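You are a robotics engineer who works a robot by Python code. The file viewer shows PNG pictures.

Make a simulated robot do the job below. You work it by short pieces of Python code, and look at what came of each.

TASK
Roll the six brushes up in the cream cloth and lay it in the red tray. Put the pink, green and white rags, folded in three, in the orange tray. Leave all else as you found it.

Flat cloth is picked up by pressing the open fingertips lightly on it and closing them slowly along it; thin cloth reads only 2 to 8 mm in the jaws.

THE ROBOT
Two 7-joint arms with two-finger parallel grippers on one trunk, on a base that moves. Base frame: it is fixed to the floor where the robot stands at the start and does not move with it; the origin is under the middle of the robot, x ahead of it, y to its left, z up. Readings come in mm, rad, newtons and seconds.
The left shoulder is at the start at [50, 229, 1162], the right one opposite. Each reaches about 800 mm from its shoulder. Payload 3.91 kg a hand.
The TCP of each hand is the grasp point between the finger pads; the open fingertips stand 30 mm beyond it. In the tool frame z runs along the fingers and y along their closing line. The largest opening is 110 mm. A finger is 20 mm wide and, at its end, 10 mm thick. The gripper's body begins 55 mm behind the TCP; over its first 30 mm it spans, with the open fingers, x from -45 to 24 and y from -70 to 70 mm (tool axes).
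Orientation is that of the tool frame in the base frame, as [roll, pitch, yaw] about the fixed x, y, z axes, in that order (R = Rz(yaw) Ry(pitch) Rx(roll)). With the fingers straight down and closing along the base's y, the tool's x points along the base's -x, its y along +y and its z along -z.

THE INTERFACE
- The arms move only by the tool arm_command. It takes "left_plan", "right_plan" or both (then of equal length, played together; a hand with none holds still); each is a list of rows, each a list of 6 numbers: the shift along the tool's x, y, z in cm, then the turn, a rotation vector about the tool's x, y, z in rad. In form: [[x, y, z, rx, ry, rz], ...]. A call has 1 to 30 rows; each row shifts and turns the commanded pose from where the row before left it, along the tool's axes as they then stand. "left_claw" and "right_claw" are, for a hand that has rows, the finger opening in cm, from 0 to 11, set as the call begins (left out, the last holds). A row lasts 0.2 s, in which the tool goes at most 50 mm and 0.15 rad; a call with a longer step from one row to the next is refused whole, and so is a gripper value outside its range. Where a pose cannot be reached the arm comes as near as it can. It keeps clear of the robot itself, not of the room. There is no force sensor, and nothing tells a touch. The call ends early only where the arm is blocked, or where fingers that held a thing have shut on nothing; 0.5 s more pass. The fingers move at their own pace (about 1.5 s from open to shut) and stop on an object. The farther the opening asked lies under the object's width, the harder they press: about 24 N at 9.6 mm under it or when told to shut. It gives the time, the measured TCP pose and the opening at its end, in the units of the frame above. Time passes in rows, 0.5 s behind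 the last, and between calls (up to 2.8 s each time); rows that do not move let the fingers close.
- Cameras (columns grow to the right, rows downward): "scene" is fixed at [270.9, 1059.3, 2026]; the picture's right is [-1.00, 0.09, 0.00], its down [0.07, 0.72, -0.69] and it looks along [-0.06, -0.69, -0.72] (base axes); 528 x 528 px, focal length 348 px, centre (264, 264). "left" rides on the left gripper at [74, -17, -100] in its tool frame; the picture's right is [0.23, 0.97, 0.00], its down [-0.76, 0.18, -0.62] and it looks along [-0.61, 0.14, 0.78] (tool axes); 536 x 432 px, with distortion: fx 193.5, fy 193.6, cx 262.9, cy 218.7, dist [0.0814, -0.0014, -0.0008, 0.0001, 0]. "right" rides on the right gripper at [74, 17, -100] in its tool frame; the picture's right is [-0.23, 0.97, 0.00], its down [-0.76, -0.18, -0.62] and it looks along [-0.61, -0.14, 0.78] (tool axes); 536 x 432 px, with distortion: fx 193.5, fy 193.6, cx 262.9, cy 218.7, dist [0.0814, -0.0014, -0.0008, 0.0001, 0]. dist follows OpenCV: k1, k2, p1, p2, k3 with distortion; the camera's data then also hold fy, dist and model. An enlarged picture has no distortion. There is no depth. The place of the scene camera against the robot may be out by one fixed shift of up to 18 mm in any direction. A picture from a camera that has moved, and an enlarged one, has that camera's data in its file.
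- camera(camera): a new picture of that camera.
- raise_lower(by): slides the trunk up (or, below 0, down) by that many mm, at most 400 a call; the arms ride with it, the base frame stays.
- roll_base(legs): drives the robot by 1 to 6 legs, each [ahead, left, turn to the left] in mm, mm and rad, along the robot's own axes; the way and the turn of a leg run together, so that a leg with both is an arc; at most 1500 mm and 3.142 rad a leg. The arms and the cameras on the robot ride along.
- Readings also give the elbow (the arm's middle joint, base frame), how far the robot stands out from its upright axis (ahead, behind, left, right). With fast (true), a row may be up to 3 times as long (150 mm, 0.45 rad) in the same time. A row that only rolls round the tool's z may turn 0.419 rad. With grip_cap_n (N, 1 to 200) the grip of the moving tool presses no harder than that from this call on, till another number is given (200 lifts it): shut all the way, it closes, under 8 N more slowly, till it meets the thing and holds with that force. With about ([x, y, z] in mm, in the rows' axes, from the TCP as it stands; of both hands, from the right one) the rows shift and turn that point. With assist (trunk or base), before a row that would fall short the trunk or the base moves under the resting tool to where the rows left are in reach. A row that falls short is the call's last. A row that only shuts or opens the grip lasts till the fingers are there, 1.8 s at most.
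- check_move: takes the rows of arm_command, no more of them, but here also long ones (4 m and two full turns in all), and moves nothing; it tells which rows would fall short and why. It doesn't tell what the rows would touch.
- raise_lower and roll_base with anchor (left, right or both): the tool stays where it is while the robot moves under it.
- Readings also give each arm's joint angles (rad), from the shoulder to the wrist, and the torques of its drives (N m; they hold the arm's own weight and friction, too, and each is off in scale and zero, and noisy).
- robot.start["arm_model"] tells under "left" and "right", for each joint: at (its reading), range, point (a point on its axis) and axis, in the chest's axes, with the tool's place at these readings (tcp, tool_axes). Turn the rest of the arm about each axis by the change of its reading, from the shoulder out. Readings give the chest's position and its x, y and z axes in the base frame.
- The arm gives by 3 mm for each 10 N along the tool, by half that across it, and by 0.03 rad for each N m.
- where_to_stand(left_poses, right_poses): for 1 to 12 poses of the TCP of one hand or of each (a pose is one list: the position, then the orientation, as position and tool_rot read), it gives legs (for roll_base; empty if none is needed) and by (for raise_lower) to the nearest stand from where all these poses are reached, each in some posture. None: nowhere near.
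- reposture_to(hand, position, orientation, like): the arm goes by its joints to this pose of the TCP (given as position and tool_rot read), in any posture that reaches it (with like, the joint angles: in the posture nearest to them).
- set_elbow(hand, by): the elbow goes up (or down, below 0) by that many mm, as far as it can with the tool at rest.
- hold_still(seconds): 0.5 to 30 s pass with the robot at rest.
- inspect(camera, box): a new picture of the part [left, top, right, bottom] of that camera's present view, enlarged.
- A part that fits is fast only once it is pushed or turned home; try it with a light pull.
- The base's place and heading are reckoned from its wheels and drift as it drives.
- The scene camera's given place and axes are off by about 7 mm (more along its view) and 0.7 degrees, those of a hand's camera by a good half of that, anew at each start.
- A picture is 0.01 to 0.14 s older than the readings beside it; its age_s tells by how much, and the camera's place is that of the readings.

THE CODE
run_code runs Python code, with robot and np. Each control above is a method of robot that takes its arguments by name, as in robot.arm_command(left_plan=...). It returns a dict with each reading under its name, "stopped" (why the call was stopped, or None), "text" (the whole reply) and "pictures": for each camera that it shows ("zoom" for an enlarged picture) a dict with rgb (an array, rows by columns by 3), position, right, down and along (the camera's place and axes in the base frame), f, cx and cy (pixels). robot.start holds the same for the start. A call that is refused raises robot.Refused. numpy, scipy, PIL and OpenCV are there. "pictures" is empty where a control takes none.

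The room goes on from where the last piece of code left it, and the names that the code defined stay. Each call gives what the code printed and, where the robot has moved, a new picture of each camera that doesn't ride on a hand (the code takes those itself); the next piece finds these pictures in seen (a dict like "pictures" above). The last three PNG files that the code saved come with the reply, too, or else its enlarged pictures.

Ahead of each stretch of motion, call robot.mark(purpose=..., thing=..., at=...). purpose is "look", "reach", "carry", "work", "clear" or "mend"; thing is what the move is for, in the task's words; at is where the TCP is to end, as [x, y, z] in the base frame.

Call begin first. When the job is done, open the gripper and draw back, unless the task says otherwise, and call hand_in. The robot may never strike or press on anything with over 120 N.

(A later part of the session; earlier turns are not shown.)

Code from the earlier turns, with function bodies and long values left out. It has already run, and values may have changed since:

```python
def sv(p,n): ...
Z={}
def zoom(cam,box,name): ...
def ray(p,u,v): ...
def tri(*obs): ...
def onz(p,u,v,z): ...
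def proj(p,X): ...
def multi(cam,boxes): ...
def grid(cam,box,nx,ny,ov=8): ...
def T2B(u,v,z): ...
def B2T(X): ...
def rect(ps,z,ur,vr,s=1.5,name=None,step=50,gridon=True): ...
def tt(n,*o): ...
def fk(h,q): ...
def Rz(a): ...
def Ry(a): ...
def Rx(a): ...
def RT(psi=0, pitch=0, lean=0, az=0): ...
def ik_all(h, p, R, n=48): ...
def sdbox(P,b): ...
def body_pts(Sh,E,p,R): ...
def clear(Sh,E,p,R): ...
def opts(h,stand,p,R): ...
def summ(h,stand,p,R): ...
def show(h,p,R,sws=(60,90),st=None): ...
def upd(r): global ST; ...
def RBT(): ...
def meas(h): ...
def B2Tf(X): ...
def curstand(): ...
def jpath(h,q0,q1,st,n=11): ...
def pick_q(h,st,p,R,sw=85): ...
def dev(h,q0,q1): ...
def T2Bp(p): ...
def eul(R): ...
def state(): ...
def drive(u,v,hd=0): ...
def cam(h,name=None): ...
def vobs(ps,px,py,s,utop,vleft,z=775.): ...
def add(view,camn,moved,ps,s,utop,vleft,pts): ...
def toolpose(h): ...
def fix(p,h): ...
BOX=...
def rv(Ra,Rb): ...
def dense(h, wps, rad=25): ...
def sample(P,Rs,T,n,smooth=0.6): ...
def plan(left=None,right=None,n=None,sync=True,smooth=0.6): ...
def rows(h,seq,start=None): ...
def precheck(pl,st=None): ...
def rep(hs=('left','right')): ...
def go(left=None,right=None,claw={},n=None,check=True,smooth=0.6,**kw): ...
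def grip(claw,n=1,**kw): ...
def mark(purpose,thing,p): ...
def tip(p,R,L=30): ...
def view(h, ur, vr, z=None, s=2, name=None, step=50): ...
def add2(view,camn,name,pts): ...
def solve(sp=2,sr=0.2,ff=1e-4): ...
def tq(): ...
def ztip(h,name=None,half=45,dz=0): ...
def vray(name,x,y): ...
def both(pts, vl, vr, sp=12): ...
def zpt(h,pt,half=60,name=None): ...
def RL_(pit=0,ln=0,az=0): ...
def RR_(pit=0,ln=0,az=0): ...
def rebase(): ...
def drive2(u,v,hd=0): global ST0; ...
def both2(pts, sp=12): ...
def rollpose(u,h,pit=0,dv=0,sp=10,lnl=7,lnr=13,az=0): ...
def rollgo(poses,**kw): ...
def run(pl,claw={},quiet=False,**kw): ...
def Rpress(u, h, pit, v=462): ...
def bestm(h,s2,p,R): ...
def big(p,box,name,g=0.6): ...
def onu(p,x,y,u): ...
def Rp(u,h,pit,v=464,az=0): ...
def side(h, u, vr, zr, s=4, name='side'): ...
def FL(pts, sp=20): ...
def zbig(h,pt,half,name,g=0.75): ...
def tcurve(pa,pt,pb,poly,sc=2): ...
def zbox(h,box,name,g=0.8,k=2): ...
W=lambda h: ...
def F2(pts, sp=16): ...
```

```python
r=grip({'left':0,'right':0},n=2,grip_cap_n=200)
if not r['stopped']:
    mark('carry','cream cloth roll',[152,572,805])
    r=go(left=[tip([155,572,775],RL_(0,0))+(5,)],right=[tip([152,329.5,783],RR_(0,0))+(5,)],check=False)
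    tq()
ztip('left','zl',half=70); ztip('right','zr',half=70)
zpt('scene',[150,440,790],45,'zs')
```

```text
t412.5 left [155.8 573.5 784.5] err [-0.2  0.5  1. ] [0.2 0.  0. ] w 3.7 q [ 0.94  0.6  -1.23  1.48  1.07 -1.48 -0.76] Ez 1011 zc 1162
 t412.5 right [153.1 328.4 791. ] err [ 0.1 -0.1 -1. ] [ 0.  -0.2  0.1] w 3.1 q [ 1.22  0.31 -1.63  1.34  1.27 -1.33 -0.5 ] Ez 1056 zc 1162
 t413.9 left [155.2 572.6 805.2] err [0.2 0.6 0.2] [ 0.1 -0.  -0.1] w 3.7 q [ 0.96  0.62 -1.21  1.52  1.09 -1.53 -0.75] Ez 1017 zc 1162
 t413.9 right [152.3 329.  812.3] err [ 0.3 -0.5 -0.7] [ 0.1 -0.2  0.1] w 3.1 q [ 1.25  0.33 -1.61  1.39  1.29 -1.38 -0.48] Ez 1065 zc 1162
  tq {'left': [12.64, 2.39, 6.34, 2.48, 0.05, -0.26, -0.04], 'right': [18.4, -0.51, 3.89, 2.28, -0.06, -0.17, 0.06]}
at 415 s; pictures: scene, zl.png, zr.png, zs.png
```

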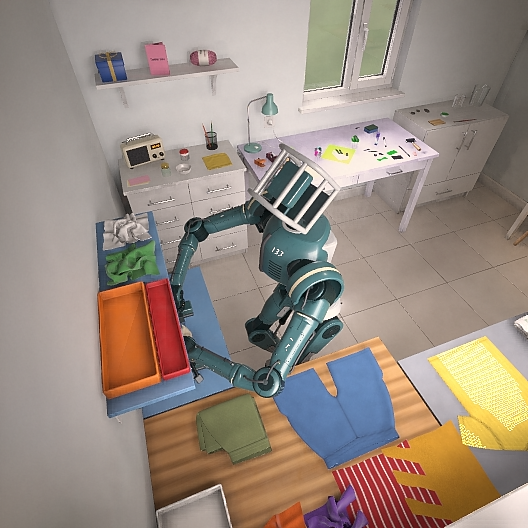

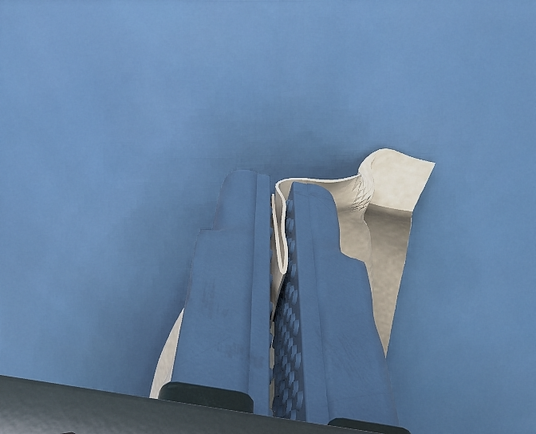

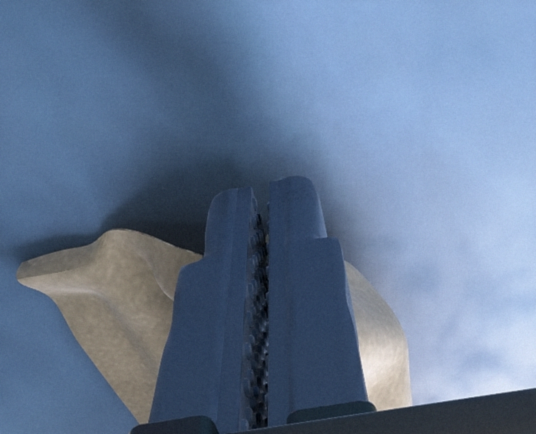

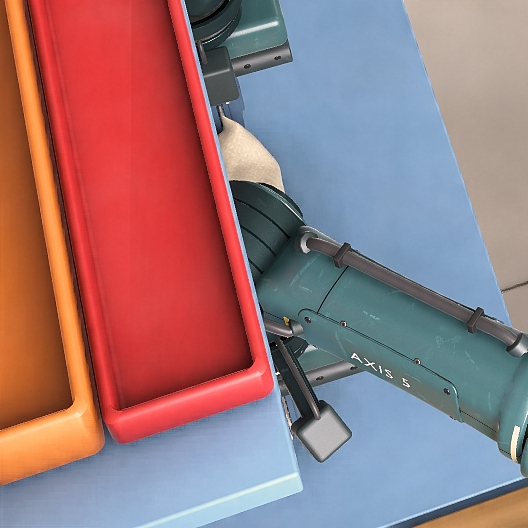

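```python
mark('carry','cream cloth roll',[62,572,835])
def RB(u,zl,pit,vl,sp=15,dv=242.5,lean=0):
    # roll held at both ends; u, zl, vl in the left hand's frame
    return (tip([u,vl,zl],RL_(pit,lean))+(sp,), tip([u-3,vl-dv,zl+8],RR_(pit,lean))+(sp,))
def RBs(pts):
    a=[RB(*q) for q in pts];return dict(left=[x[0] for x in a],right=[x[1] for x in a])
r=go(**RBs([(125,792,2,572,10),(68,805,6,572,14)]))
tq()
ztip('left','zl',half=70); ztip('right','zr',half=70)
zpt('scene',[70,430,800],45,'zs')
```

```text
left 8 rows; min clearance (42, 'shelf', 3, 70) min margin 0.41 end q [ 0.81  0.81 -1.13  2.02  0.96 -1.6  -0.49]
right 8 rows; min clearance (36, 'shelf', 3, 85) min margin 0.57 end q [ 1.27  0.46 -1.66  1.88  1.14 -1.44 -0.11]
 t417.8 left [ 65.1 572.9 835.6] err [0.3 0.9 0.8] [ 0.5  0.4 -0. ] w 3.7 q [ 0.87  0.83 -1.2   2.02  0.99 -1.57 -0.47] Ez 1023 zc 1162
 t417.8 right [ 61.6 329.3 841.7] err [-0.3 -0.2 -1.1] [-0.1  0.   0. ] w 3.1 q [ 1.27  0.46 -1.66  1.89  1.13 -1.44 -0.11] Ez 1074 zc 1162
  tq {'left': [9.76, 2.64, 6.1, 2.38, -0.04, -0.17, -0.08], 'right': [16.07, -0.73, 4.23, 2.83, -0.13, -0.18, 0.02]}
at 418 s; pictures: scene, zl.png, zr.png, zs.png
```

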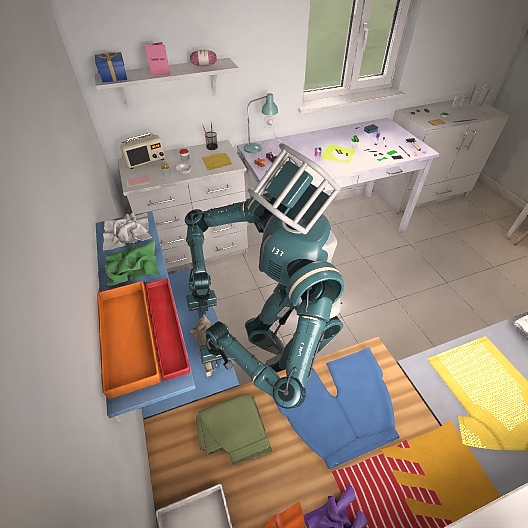

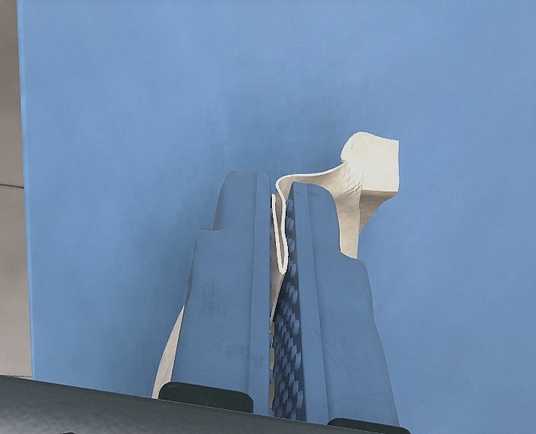

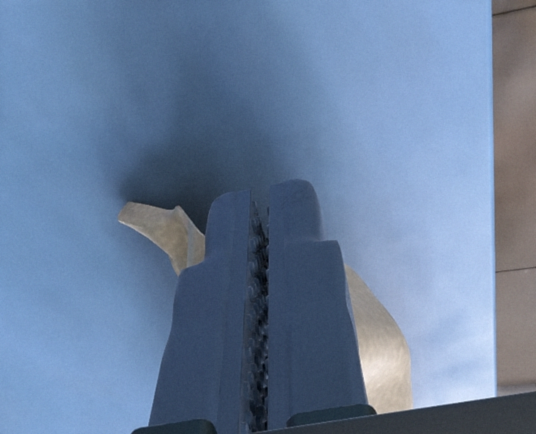

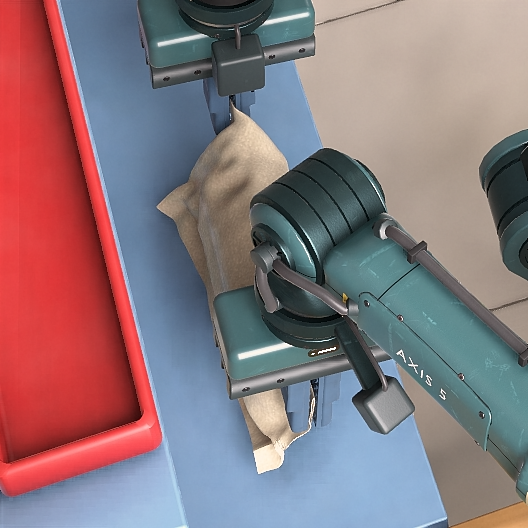

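```python
zbig('scene',[65,350,810],18,'zs',0.8)
view('scene',(120,400),(360,760),z=1167,s=2,name='vs')
print(BOX)
```

```text
{'shelf': ([143, -120, 1108], [375, 772, 1145]), 'red': ([146, 388, 1144], [222, 730, 1168]), 'orange': ([221, 388, 1144], [372, 730, 1183]), 'table': ([0, -8, 720.0], [355, 645, 750.0]), 'wood': ([-600, 648, 720.0], [355, 1300, 765.0]), 'wall': ([372, -2000, 0], [500, 2000, 3000])}
at 418 s; pictures: zs.png, vs.png
```

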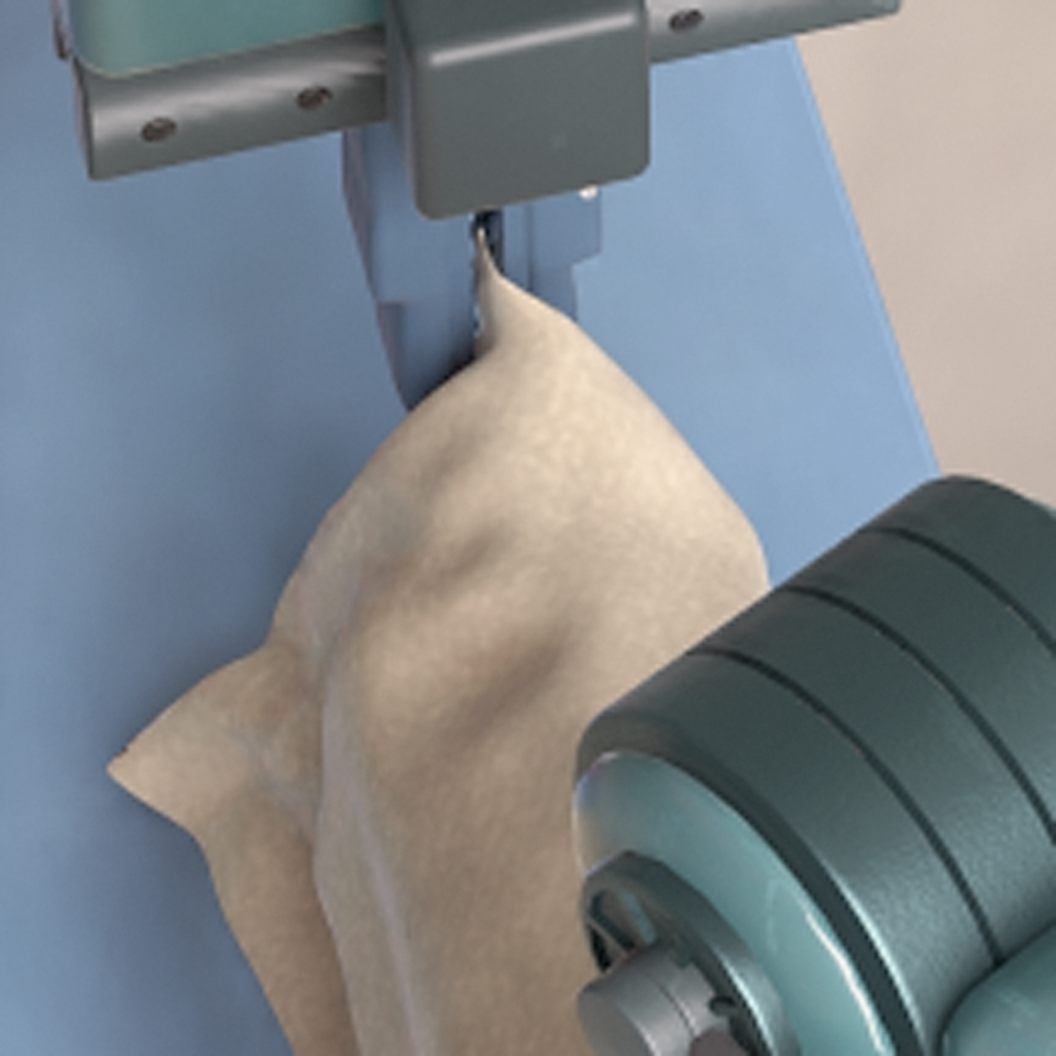

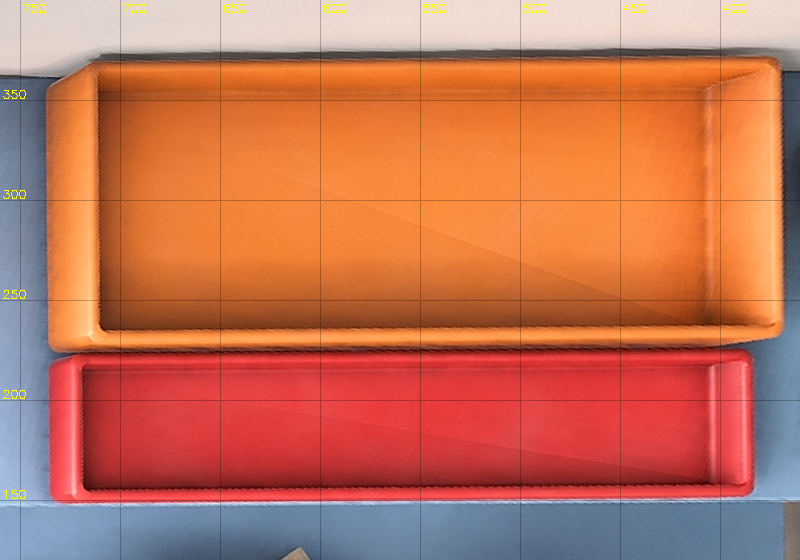

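```python
s=curstand()
for zc in (1162,1282):
  s2=(s[0],s[1],s[2],zc)
  print('zc',zc)
  for (u,z) in [(55,930),(55,1050),(55,1150),(70,1230),(130,1230),(188,1200),(188,1152),(188,1250)]:
    row=[]
    for pit in (0,6,12,20):
        vl=572 if z<1000 else 685
        a,b=RB(u,z,pit,vl)
        row.append(bestm('left',s2,a[0],a[1])+' '+bestm('right',s2,b[0],b[1]))
    print((u,z),' | '.join(row))
```

```text
zc 1162
(55, 930) 0.42/ 90/ 30 0.57/100/ 33 | 0.33/ 85/ 53 0.49/ 95/ 56 | 0.25/ 75/ 66 0.41/ 90/ 63 | 0.14/ 65/ 76 0.31/ 85/ 74
(55, 1050) 0.48/105/ 17 0.50/110/ 20 | 0.42/ 95/ 27 0.51/110/ 30 | 0.33/ 85/ 37 0.51/110/ 41 | 0.22/ 75/ 52 0.50/115/ 56
(55, 1150) 0.35/110/ 70 0.44/125/ 78 | 0.40/105/ 79 0.48/125/ 88 | 0.46/105/ 89 0.49/125/ 97 | 0.39/ 95/101 0.51/125/109
(70, 1230) 0.19/110/147 0.29/140/155 | 0.26/110/154 0.38/140/162 | 0.33/105/161 0.42/135/170 | 0.39/100/169 0.44/135/178
(130, 1230) 0.20/115/133 0.21/140/142 | 0.27/110/142 0.29/135/150 | 0.32/105/148 0.35/130/157 | 0.35/100/148 0.41/125/157
(188, 1200) 0.27/120/102 0.04/115/110 | 0.34/115/105 0.20/120/113 | 0.40/110/108 0.29/115/116 | 0.46/105/101 0.37/115/110
(188, 1152) 0.34/115/ 54 0.21/115/ 62 | 0.41/110/ 57 0.29/115/ 65 | 0.46/105/ 60 0.35/110/ 69 | 0.53/100/ 55 0.41/110/ 64
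(188, 1250) 0.16/125/114    --     | 0.26/120/123    --     | 0.33/115/133 0.17/120/136 | 0.41/105/147 0.29/120/150
zc 1282
(55, 930) 0.52/ 85/ 30 0.66/ 95/ 33 | 0.44/ 75/ 53 0.58/ 90/ 56 | 0.36/ 65/ 66 0.50/ 85/ 63 | 0.28/ 50/ 76 0.42/ 80/ 74
(55, 1050) 0.44/ 90/ 17 0.51/ 95/ 20 | 0.35/ 80/ 27 0.51/100/ 30 | 0.27/ 70/ 37 0.50/100/ 41 | 0.16/ 60/ 52 0.49/100/ 56
(55, 1150) 0.47/110/ 70 0.50/110/ 78 | 0.39/ 95/ 79 0.51/110/ 88 | 0.31/ 85/ 89 0.51/110/ 97 | 0.19/ 70/101 0.51/110/109
(70, 1230) 0.38/105/147 0.46/120/155 | 0.46/105/154 0.48/120/162 | 0.47/100/161 0.50/120/170 | 0.36/ 85/169 0.51/120/178
(130, 1230) 0.36/105/133 0.39/120/142 | 0.42/105/142 0.43/115/150 | 0.48/100/148 0.46/115/157 | 0.52/ 95/148 0.49/115/157
(188, 1200) 0.44/110/102 0.31/105/110 | 0.49/105/105 0.36/105/113 | 0.52/100/108 0.41/105/116 | 0.58/ 95/101 0.45/105/110
(188, 1152) 0.47/105/ 54 0.34/100/ 62 | 0.54/105/ 57 0.39/100/ 65 | 0.60/100/ 60 0.43/100/ 69 | 0.65/ 95/ 55 0.47/100/ 64
(188, 1250) 0.35/115/114 0.25/115/117 | 0.42/110/123 0.32/110/126 | 0.50/105/133 0.37/110/136 | 0.57/100/147 0.43/110/150
at 418 s; pictures: none, as the robot has not moved
```

```python
mark('carry','cream cloth roll',[75,678,1255])
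ST0=curstand(); r=upd(robot.raise_lower(by=119)); rebase(); rep()
if not r['stopped'] and W('right')>2 and W('left')>2:
    r=go(**RBs([(56,985,10,575,22),(54,1120,10,625,26),(62,1200,8,670,22),(80,1222,6,680,12)]))
tq()
cam('left','cl');cam('right','cr')
zpt('scene',[110,540,1200],70,'zs')
```

```text
t420.4 left [ 64.9 573.  953.5] err [-0.4  1.  -0.8] [ 0.3  0.  -0. ] w 3.7 q [ 0.88  0.83 -1.22  2.02  0.99 -1.55 -0.46] Ez 1145 zc 1281
 t420.4 right [ 62.  329.3 960.4] err [-0.4 -0.1 -1.9] [-0.1  0.   0.1] w 3.1 q [ 1.28  0.46 -1.67  1.88  1.14 -1.43 -0.11] Ez 1196 zc 1281
left 16 rows; min clearance (33, 'shelf', 3, 75) min margin 0.06 end q [ 1.69  1.09 -1.18  1.93  1.73 -1.95 -0.69]
right 16 rows; min clearance (36, 'shelf', 1, 85) min margin 0.13 end q [ 1.78  0.07 -1.27  1.52  1.66 -1.88 -0.09]
 t424.6 left [  76.9  679.5 1252.2] err [-0.  -0.5  0.4] [ 0.1 -0.1 -0.3] w 3.7 q [ 1.74  1.09 -1.24  1.93  1.74 -1.93 -0.69] Ez 1314 zc 1281
 t424.6 right [  73.1  437.  1259.2] err [-0.8 -0.5 -0.6] [ 0.1 -0.2  0. ] w 2.7 q [ 1.87  0.09 -1.38  1.53  1.75 -1.78 -0.1 ] Ez 1375 zc 1281
  tq {'left': [8.8, -0.21, 6.2, -1.09, -0.24, 0.0, 0.01], 'right': [16.08, 1.15, 4.09, -1.83, -0.13, -0.12, 0.07]}
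at 425 s; pictures: scene, cl.png, cr.png, zs.png
```

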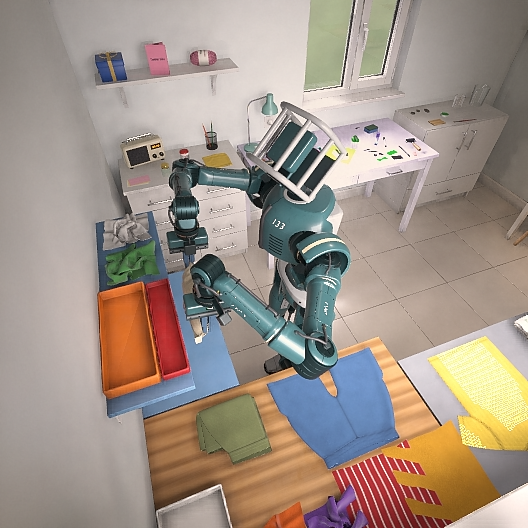

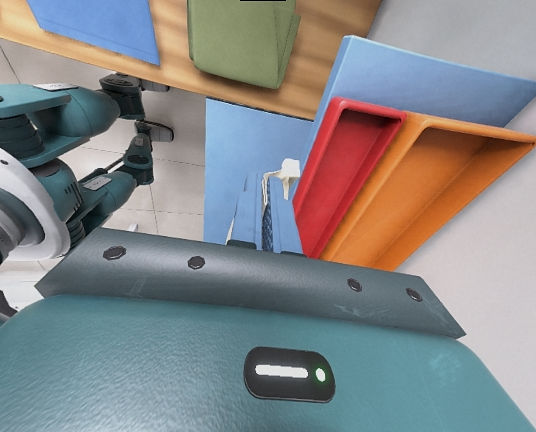

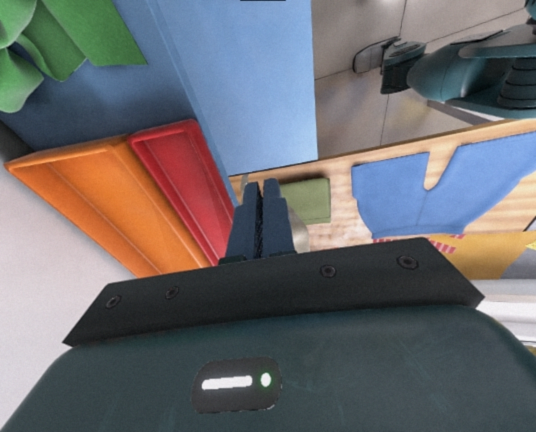

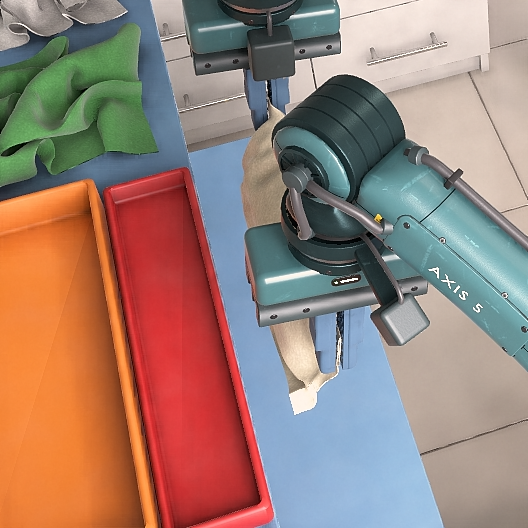

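```python
Z['tl1']=zbig('left',[195,725,1165],55,'tl1',0.9)
Z['tr1']=zbig('right',[185,400,1170],55,'tr1',0.8)
ztip('right','zr',half=60)
```

```text
at 425 s; pictures: tl1.png, tr1.png, zr.png
```

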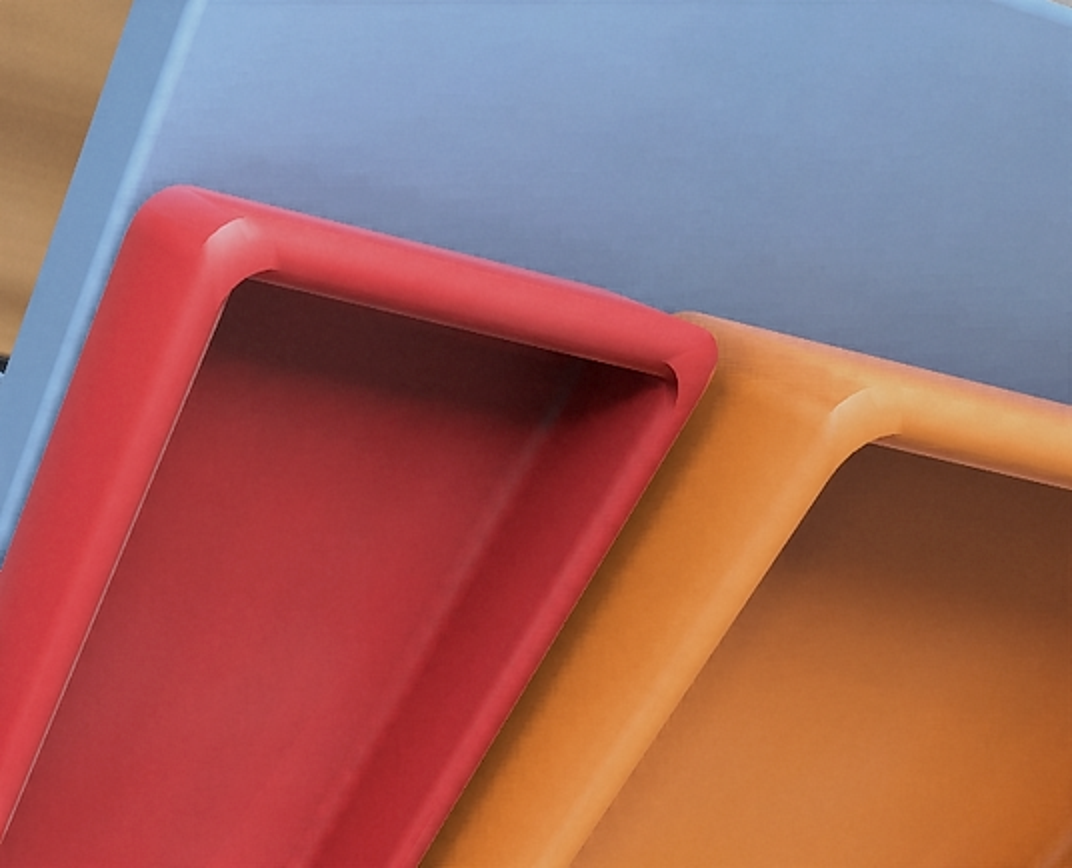

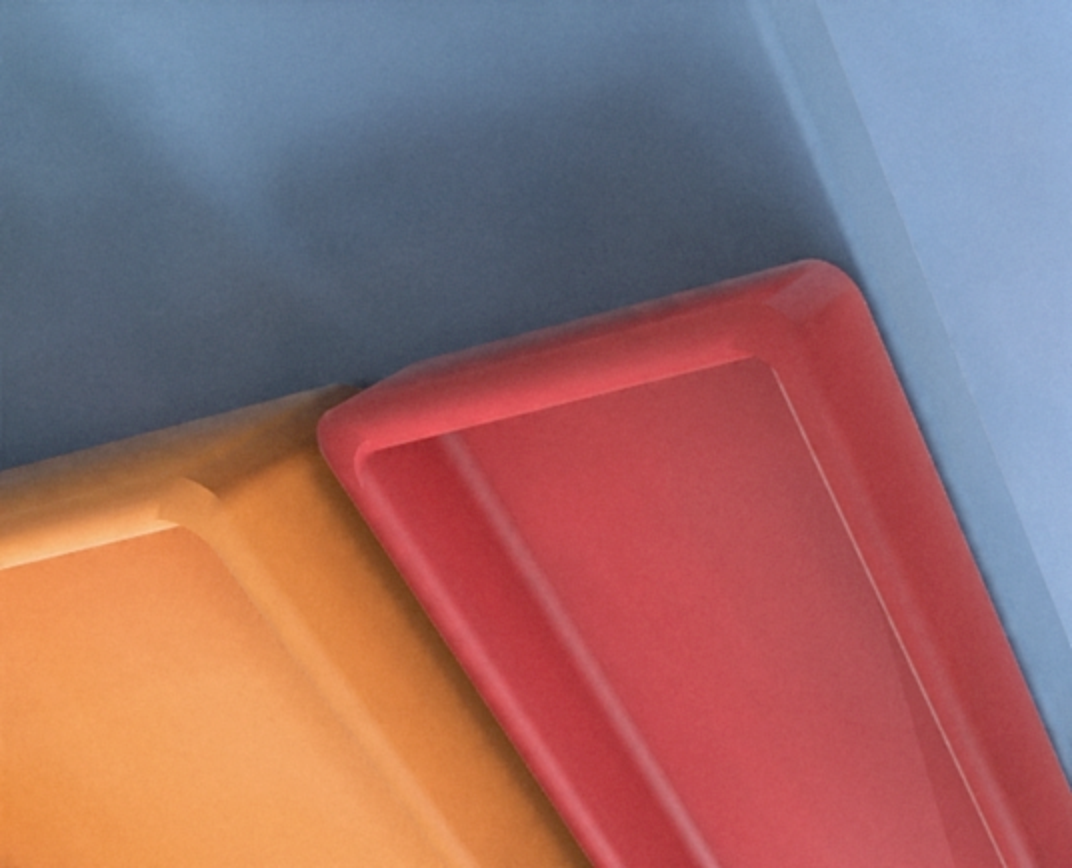

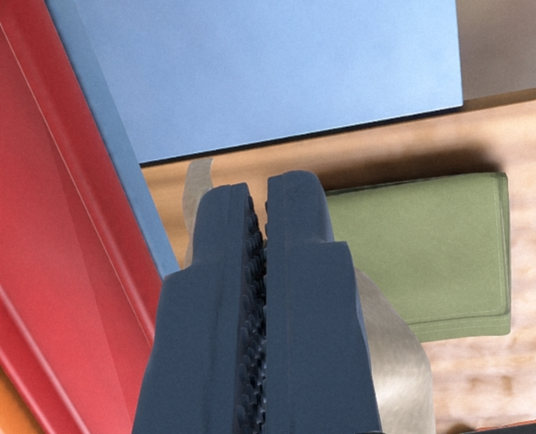

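```python
for nm,pts,z in (('tl1',[(240,274),(680,378)],1167),('tr1',[(768,353),(356,455)],1174)):
    print(nm,[B2T(onz(Z[nm],x/2,y/2,z)) for x,y in pts])
r=go(**RBs([(112,1214,6,682,12),(150,1202,6,682,10)]))
tq()
Z['tl2']=zbig('left',[195,725,1165],65,'tl2',0.9)
Z['tr2']=zbig('right',[185,400,1170],65,'tr2',0.8)
zpt('scene',[160,540,1190],60,'zs')
```

```text
tl1 [array([ 146.6,  733.2, 1167. ]), array([ 204.5,  734.1, 1167. ])]
tr1 [array([ 146.9,  396.6, 1174. ]), array([ 205.7,  397.2, 1174. ])]
left 7 rows; min clearance (111, 'orange', 6, 75) min margin 0.07 end q [ 1.64  0.95 -1.21  1.68  1.58 -1.9  -0.84]
right 7 rows; min clearance (120, 'orange', 6, 95) min margin 0.25 end q [ 1.86  0.03 -1.48  1.25  1.71 -1.72 -0.34]
 t427.2 left [ 147.   681.6 1231.8] err [ 0.1 -0.4 -0. ] [ 0.3  0.1 -0.2] w 3.7 q [ 1.74  0.96 -1.36  1.68  1.64 -1.84 -0.84] Ez 1318 zc 1281
 t427.2 right [ 143.3  439.  1238.6] err [-0.6 -0.5 -1.2] [ 0.2 -0.2  0. ] w 2.7 q [ 1.82  0.04 -1.43  1.26  1.66 -1.75 -0.33] Ez 1359 zc 1281
  tq {'left': [11.76, -0.14, 6.83, -0.65, -0.04, -0.2, -0.01], 'right': [18.62, 1.39, 3.93, -0.57, -0.21, 0.01, 0.14]}
at 427 s; pictures: scene, tl2.png, tr2.png, zs.png
```

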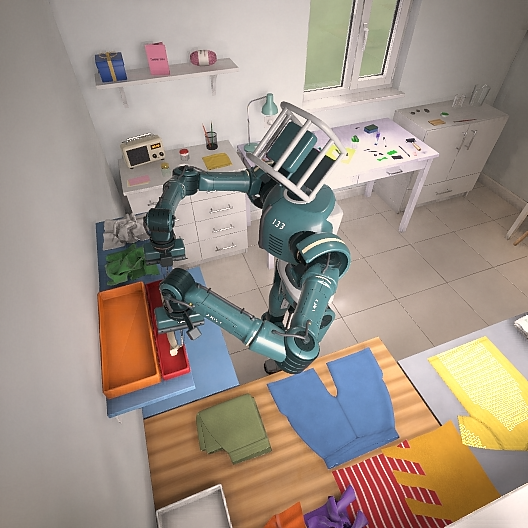

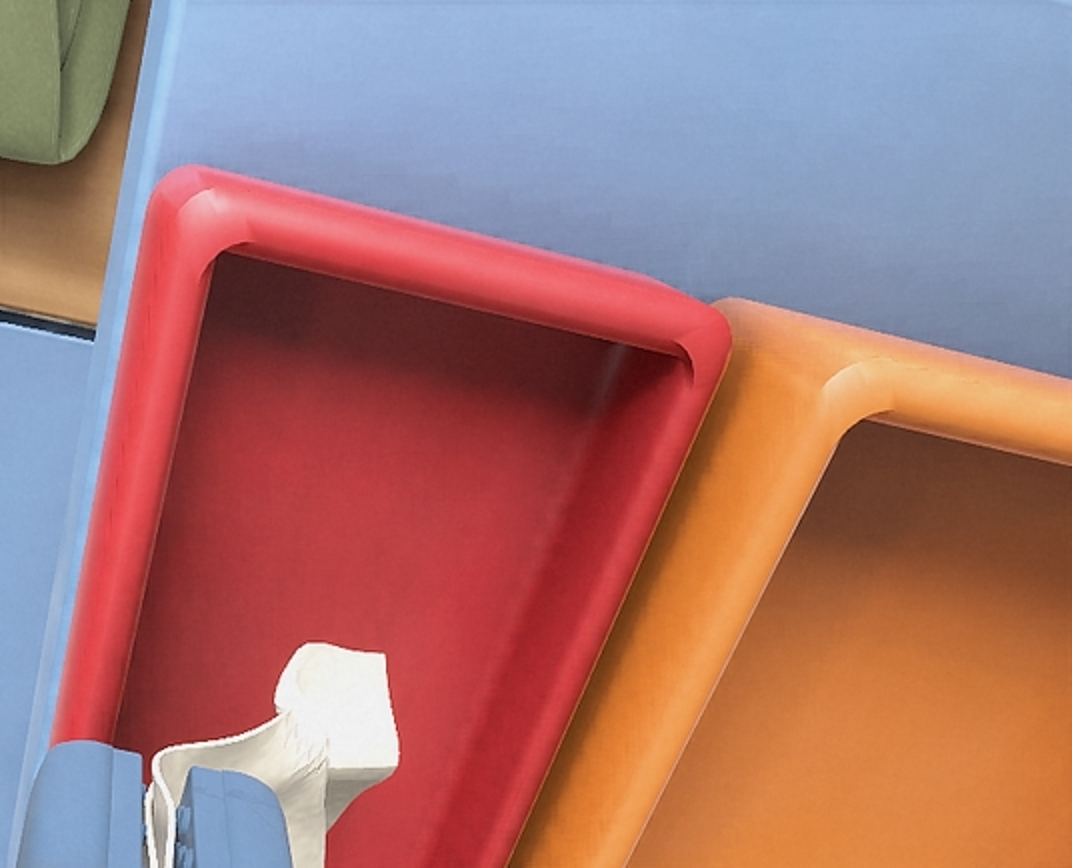

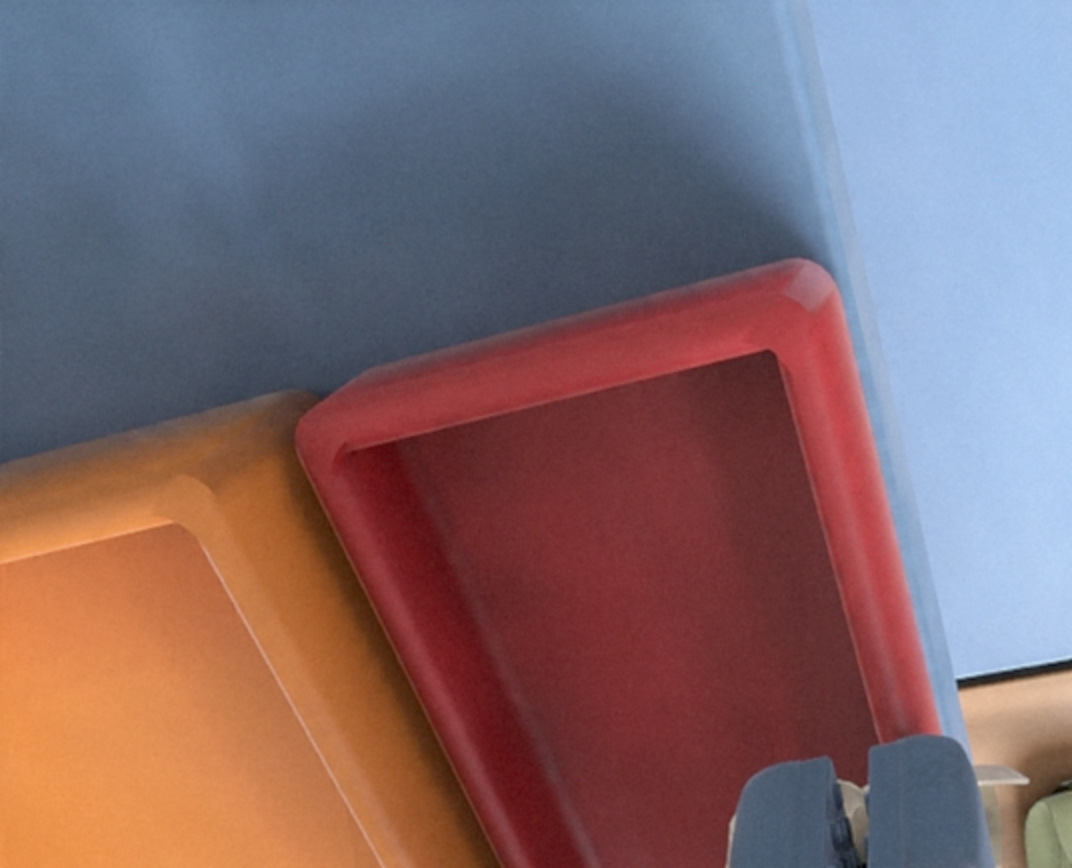

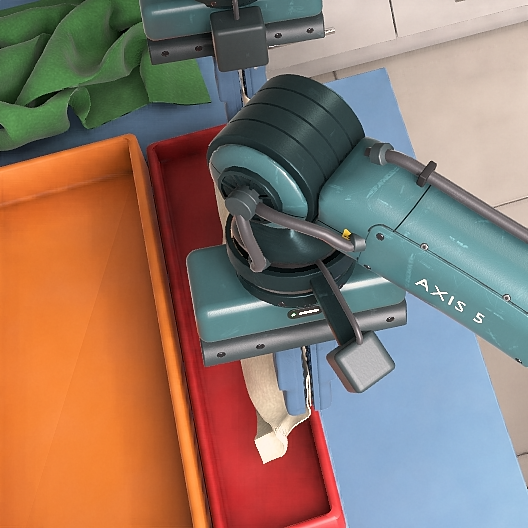

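```python
def t2(n,a,pa,b,pb): return tt(n,(Z[a],pa[0]/2,pa[1]/2),(Z[b],pb[0]/2,pb[1]/2))
t2('L near','tl1',(240,274),'tl2',(218,243)); t2('L far','tl1',(680,378),'tl2',(696,358))
t2('L orange near','tl1',(858,440),'tl2',(850,417))
t2('R near','tr1',(768,353),'tr2',(776,347)); t2('R far','tr1',(356,455),'tr2',(333,456))
t2('R orange near','tr1',(188,520),'tr2',(186,519))
zbig('right',[140,450,1190],55,'zr',0.75); zbig('left',[150,670,1190],55,'zl',0.9)
```

```text
L near [ 427.8  616.5 1155. ] T [ 152.7  732.7 1155. ] [0.8, 0.8]
L far [ 489.5  633.2 1152.5] T [ 216.7  733.2 1152.5] [0.6, 0.6]
L orange near [ 501.9  636.6 1169.6] T [ 229.5  733.4 1169.6] [0.6, 0.6]
R near [ 514.3  294.6 1160.1] T [ 154.7  399.4 1160.1] [0.2, 0.2]
R far [ 574.3  310.9 1161.3] T [ 216.9  400.  1161.3] [0.3, 0.3]
R orange near [ 586.4  313.6 1179.4] T [ 229.3  399.5 1179.4] [0.4, 0.4]
at 427 s; pictures: zr.png, zl.png
```

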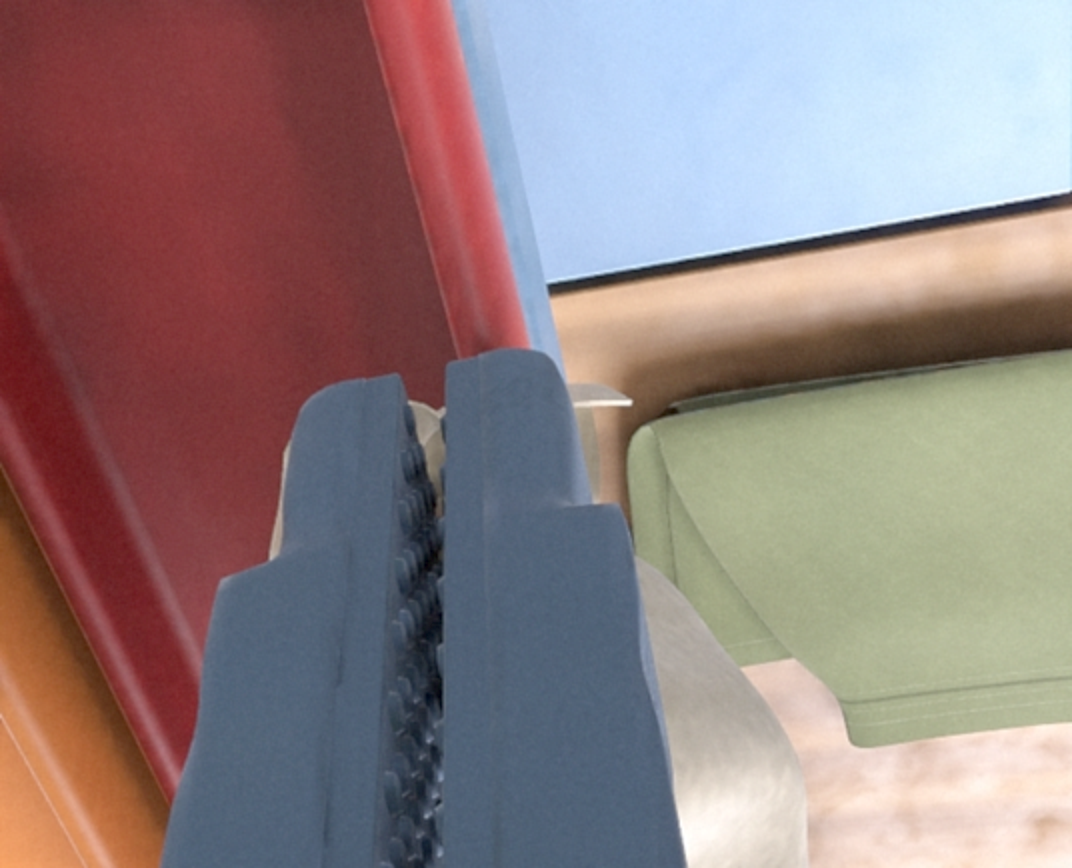

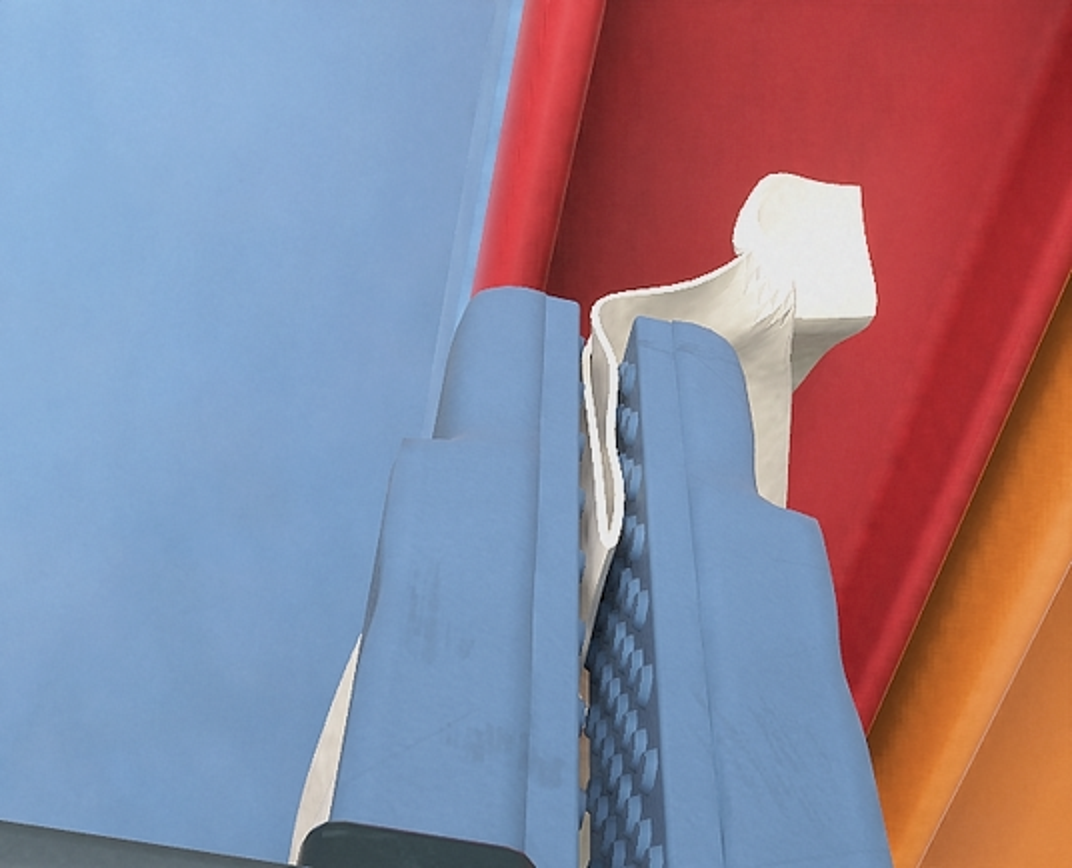

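```python
mark('carry','cream cloth roll',[184,682,1173])
def RB2(pts,dv=242.0):
    return dict(left=[tip([u,vl,z],RL_(pit,0))+(sp,) for u,z,pit,vl,sp in pts],right=[tip([u,vl-dv,z+7],RR_(pit,0))+(sp,) for u,z,pit,vl,sp in pts])
r=go(**RB2([(173,1182,5,683,9),(186,1165,4,684,8),(186,1146,3,684,6)]))
tq()
zbig('right',[186,440,1160],60,'zr',0.75); zbig('left',[186,690,1160],60,'zl',0.9)
zpt('scene',[186,560,1170],60,'zs')
```

```text
left 10 rows; min clearance (50, 'orange', 9, 80) min margin 0.18 end q [ 1.6   0.88 -1.34  1.52  1.54 -1.78 -0.93]
right 10 rows; min clearance (57, 'orange', 9, 90) min margin 0.25 end q [ 1.72 -0.03 -1.48  1.05  1.61 -1.69 -0.48]
 t429.9 left [ 183.9  684.  1176.4] err [-0.5  0.   0.4] [ 0.3 -0.  -0.1] w 3.7 q [ 1.64  0.89 -1.4   1.52  1.57 -1.76 -0.93] Ez 1298 zc 1281
 t429.9 right [ 183.5  441.7 1182.1] err [-0.9 -0.3 -0.9] [ 0.2 -0.1  0. ] w 2.7 q [ 1.71 -0.03 -1.47  1.06  1.6  -1.69 -0.48] Ez 1326 zc 1281
  tq {'left': [11.98, 0.56, 6.68, -0.02, -0.13, 0.02, 0.0], 'right': [19.22, 0.02, 3.58, 0.09, -0.15, -0.02, 0.11]}
at 430 s; pictures: scene, zr.png, zl.png, zs.png
```

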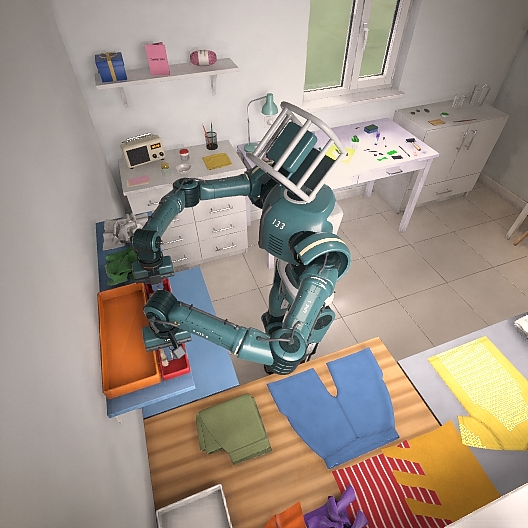

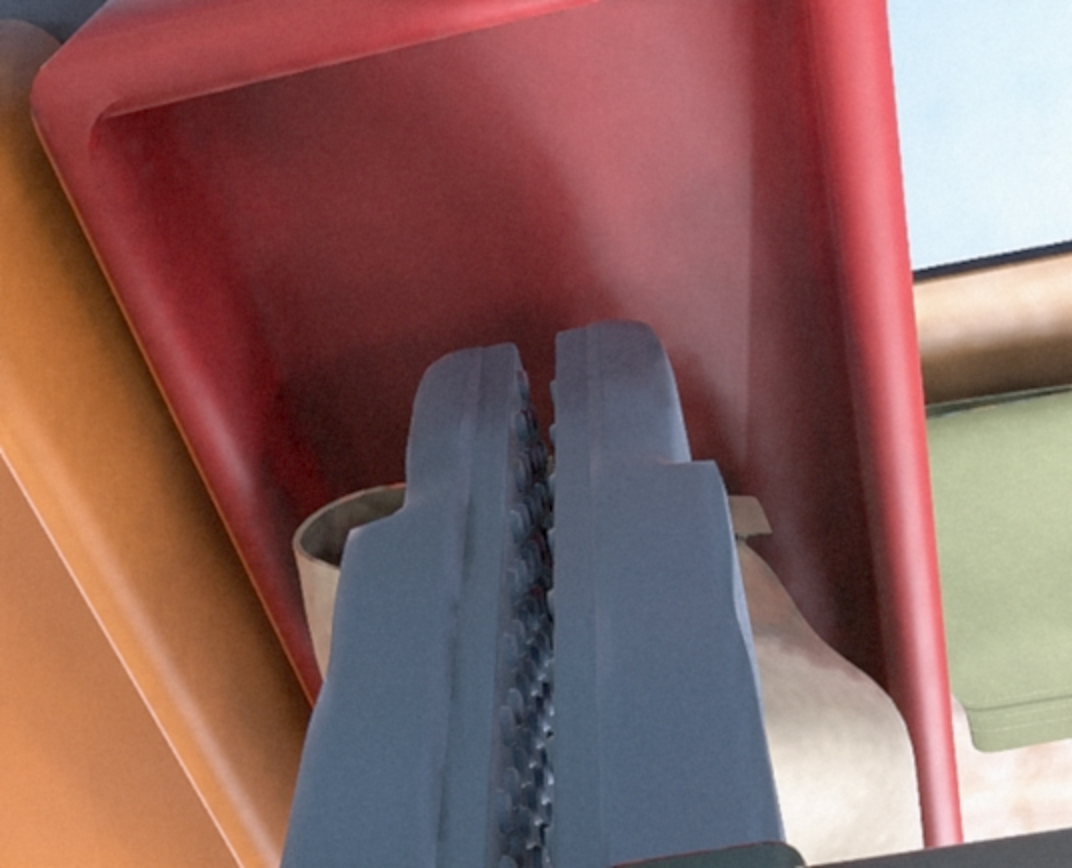

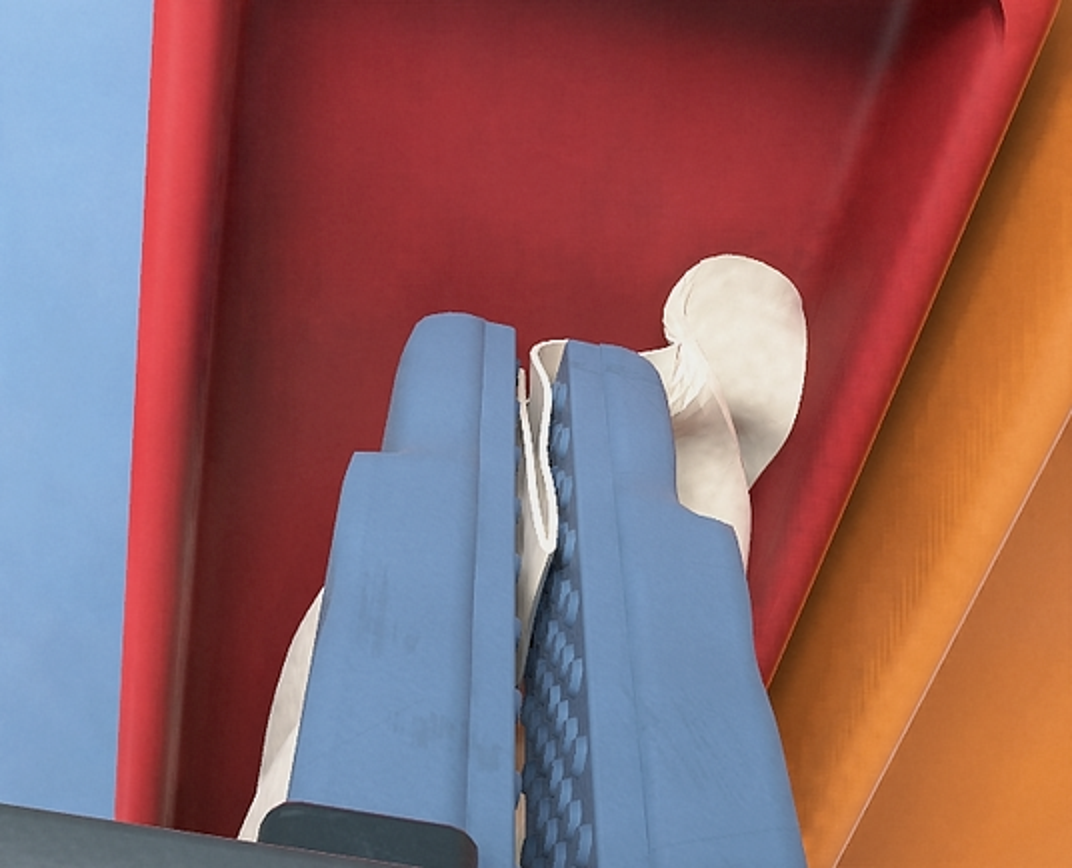

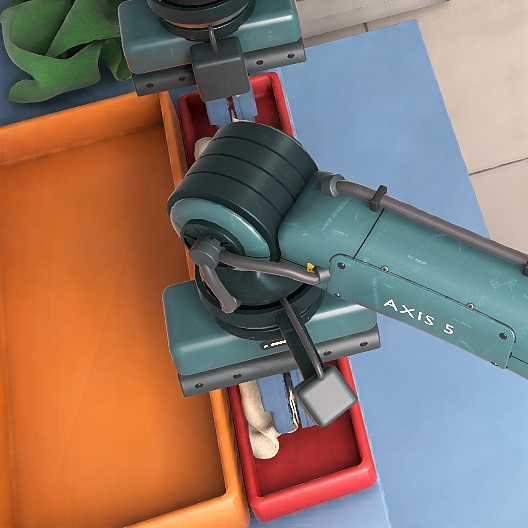

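```python
r=go(**RB2([(186,1142,3,684,4)]),check=False,quiet=True)
mark('clear','cream cloth roll',[184,700,1260])
r=grip({'left':20,'right':20},n=2)
r=go(left=[tip([186,688,1160],RL_(3,0))+(8,),tip([184,700,1200],RL_(4,0))+(20,),tip([170,705,1235],RL_(8,0))+(25,)],
     right=[tip([186,438,1167],RR_(3,0))+(8,),tip([184,428,1207],RR_(4,0))+(20,),tip([170,410,1242],RR_(8,0))+(25,)])
zbig('right',[186,490,1160],60,'zr',0.75); zbig('left',[186,640,1160],60,'zl',0.9)
zpt('scene',[186,560,1170],60,'zs')
```

```text
t431.9 left [ 184.3  683.6 1172. ] err [-0.1 -0.4  0. ] [ 0.2 -0.  -0.1] w 19.7 q [ 1.63  0.89 -1.4   1.53  1.56 -1.75 -0.93] Ez 1296 zc 1281
 t431.9 right [ 183.3  441.5 1177.5] err [-1.1 -0.5 -1.5] [ 0.2 -0.1  0. ] w 19.7 q [ 1.7  -0.02 -1.48  1.07  1.59 -1.69 -0.47] Ez 1323 zc 1281
left 7 rows; min clearance (53, 'orange', 0, 80) min margin 0.16 end q [ 1.85  0.95 -1.41  1.55  1.65 -1.84 -0.95]
right 7 rows; min clearance (60, 'orange', 0, 90) min margin 0.21 end q [ 1.86  0.08 -1.39  1.21  1.65 -1.8  -0.43]
 t434.5 left [ 166.3  705.1 1265.5] err [0.4 0.1 0.8] [ 0.3 -0.1 -0.2] w 19.7 q [ 1.8   0.94 -1.34  1.55  1.61 -1.88 -0.95] Ez 1330 zc 1281
 t434.5 right [ 164.7  409.9 1270.9] err [-1.1 -0.1 -0.8] [-0.  0.  0.] w 19.7 q [ 1.86  0.08 -1.4   1.22  1.65 -1.79 -0.42] Ez 1373 zc 1281
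at 434 s; pictures: scene, zr.png, zl.png, zs.png
```

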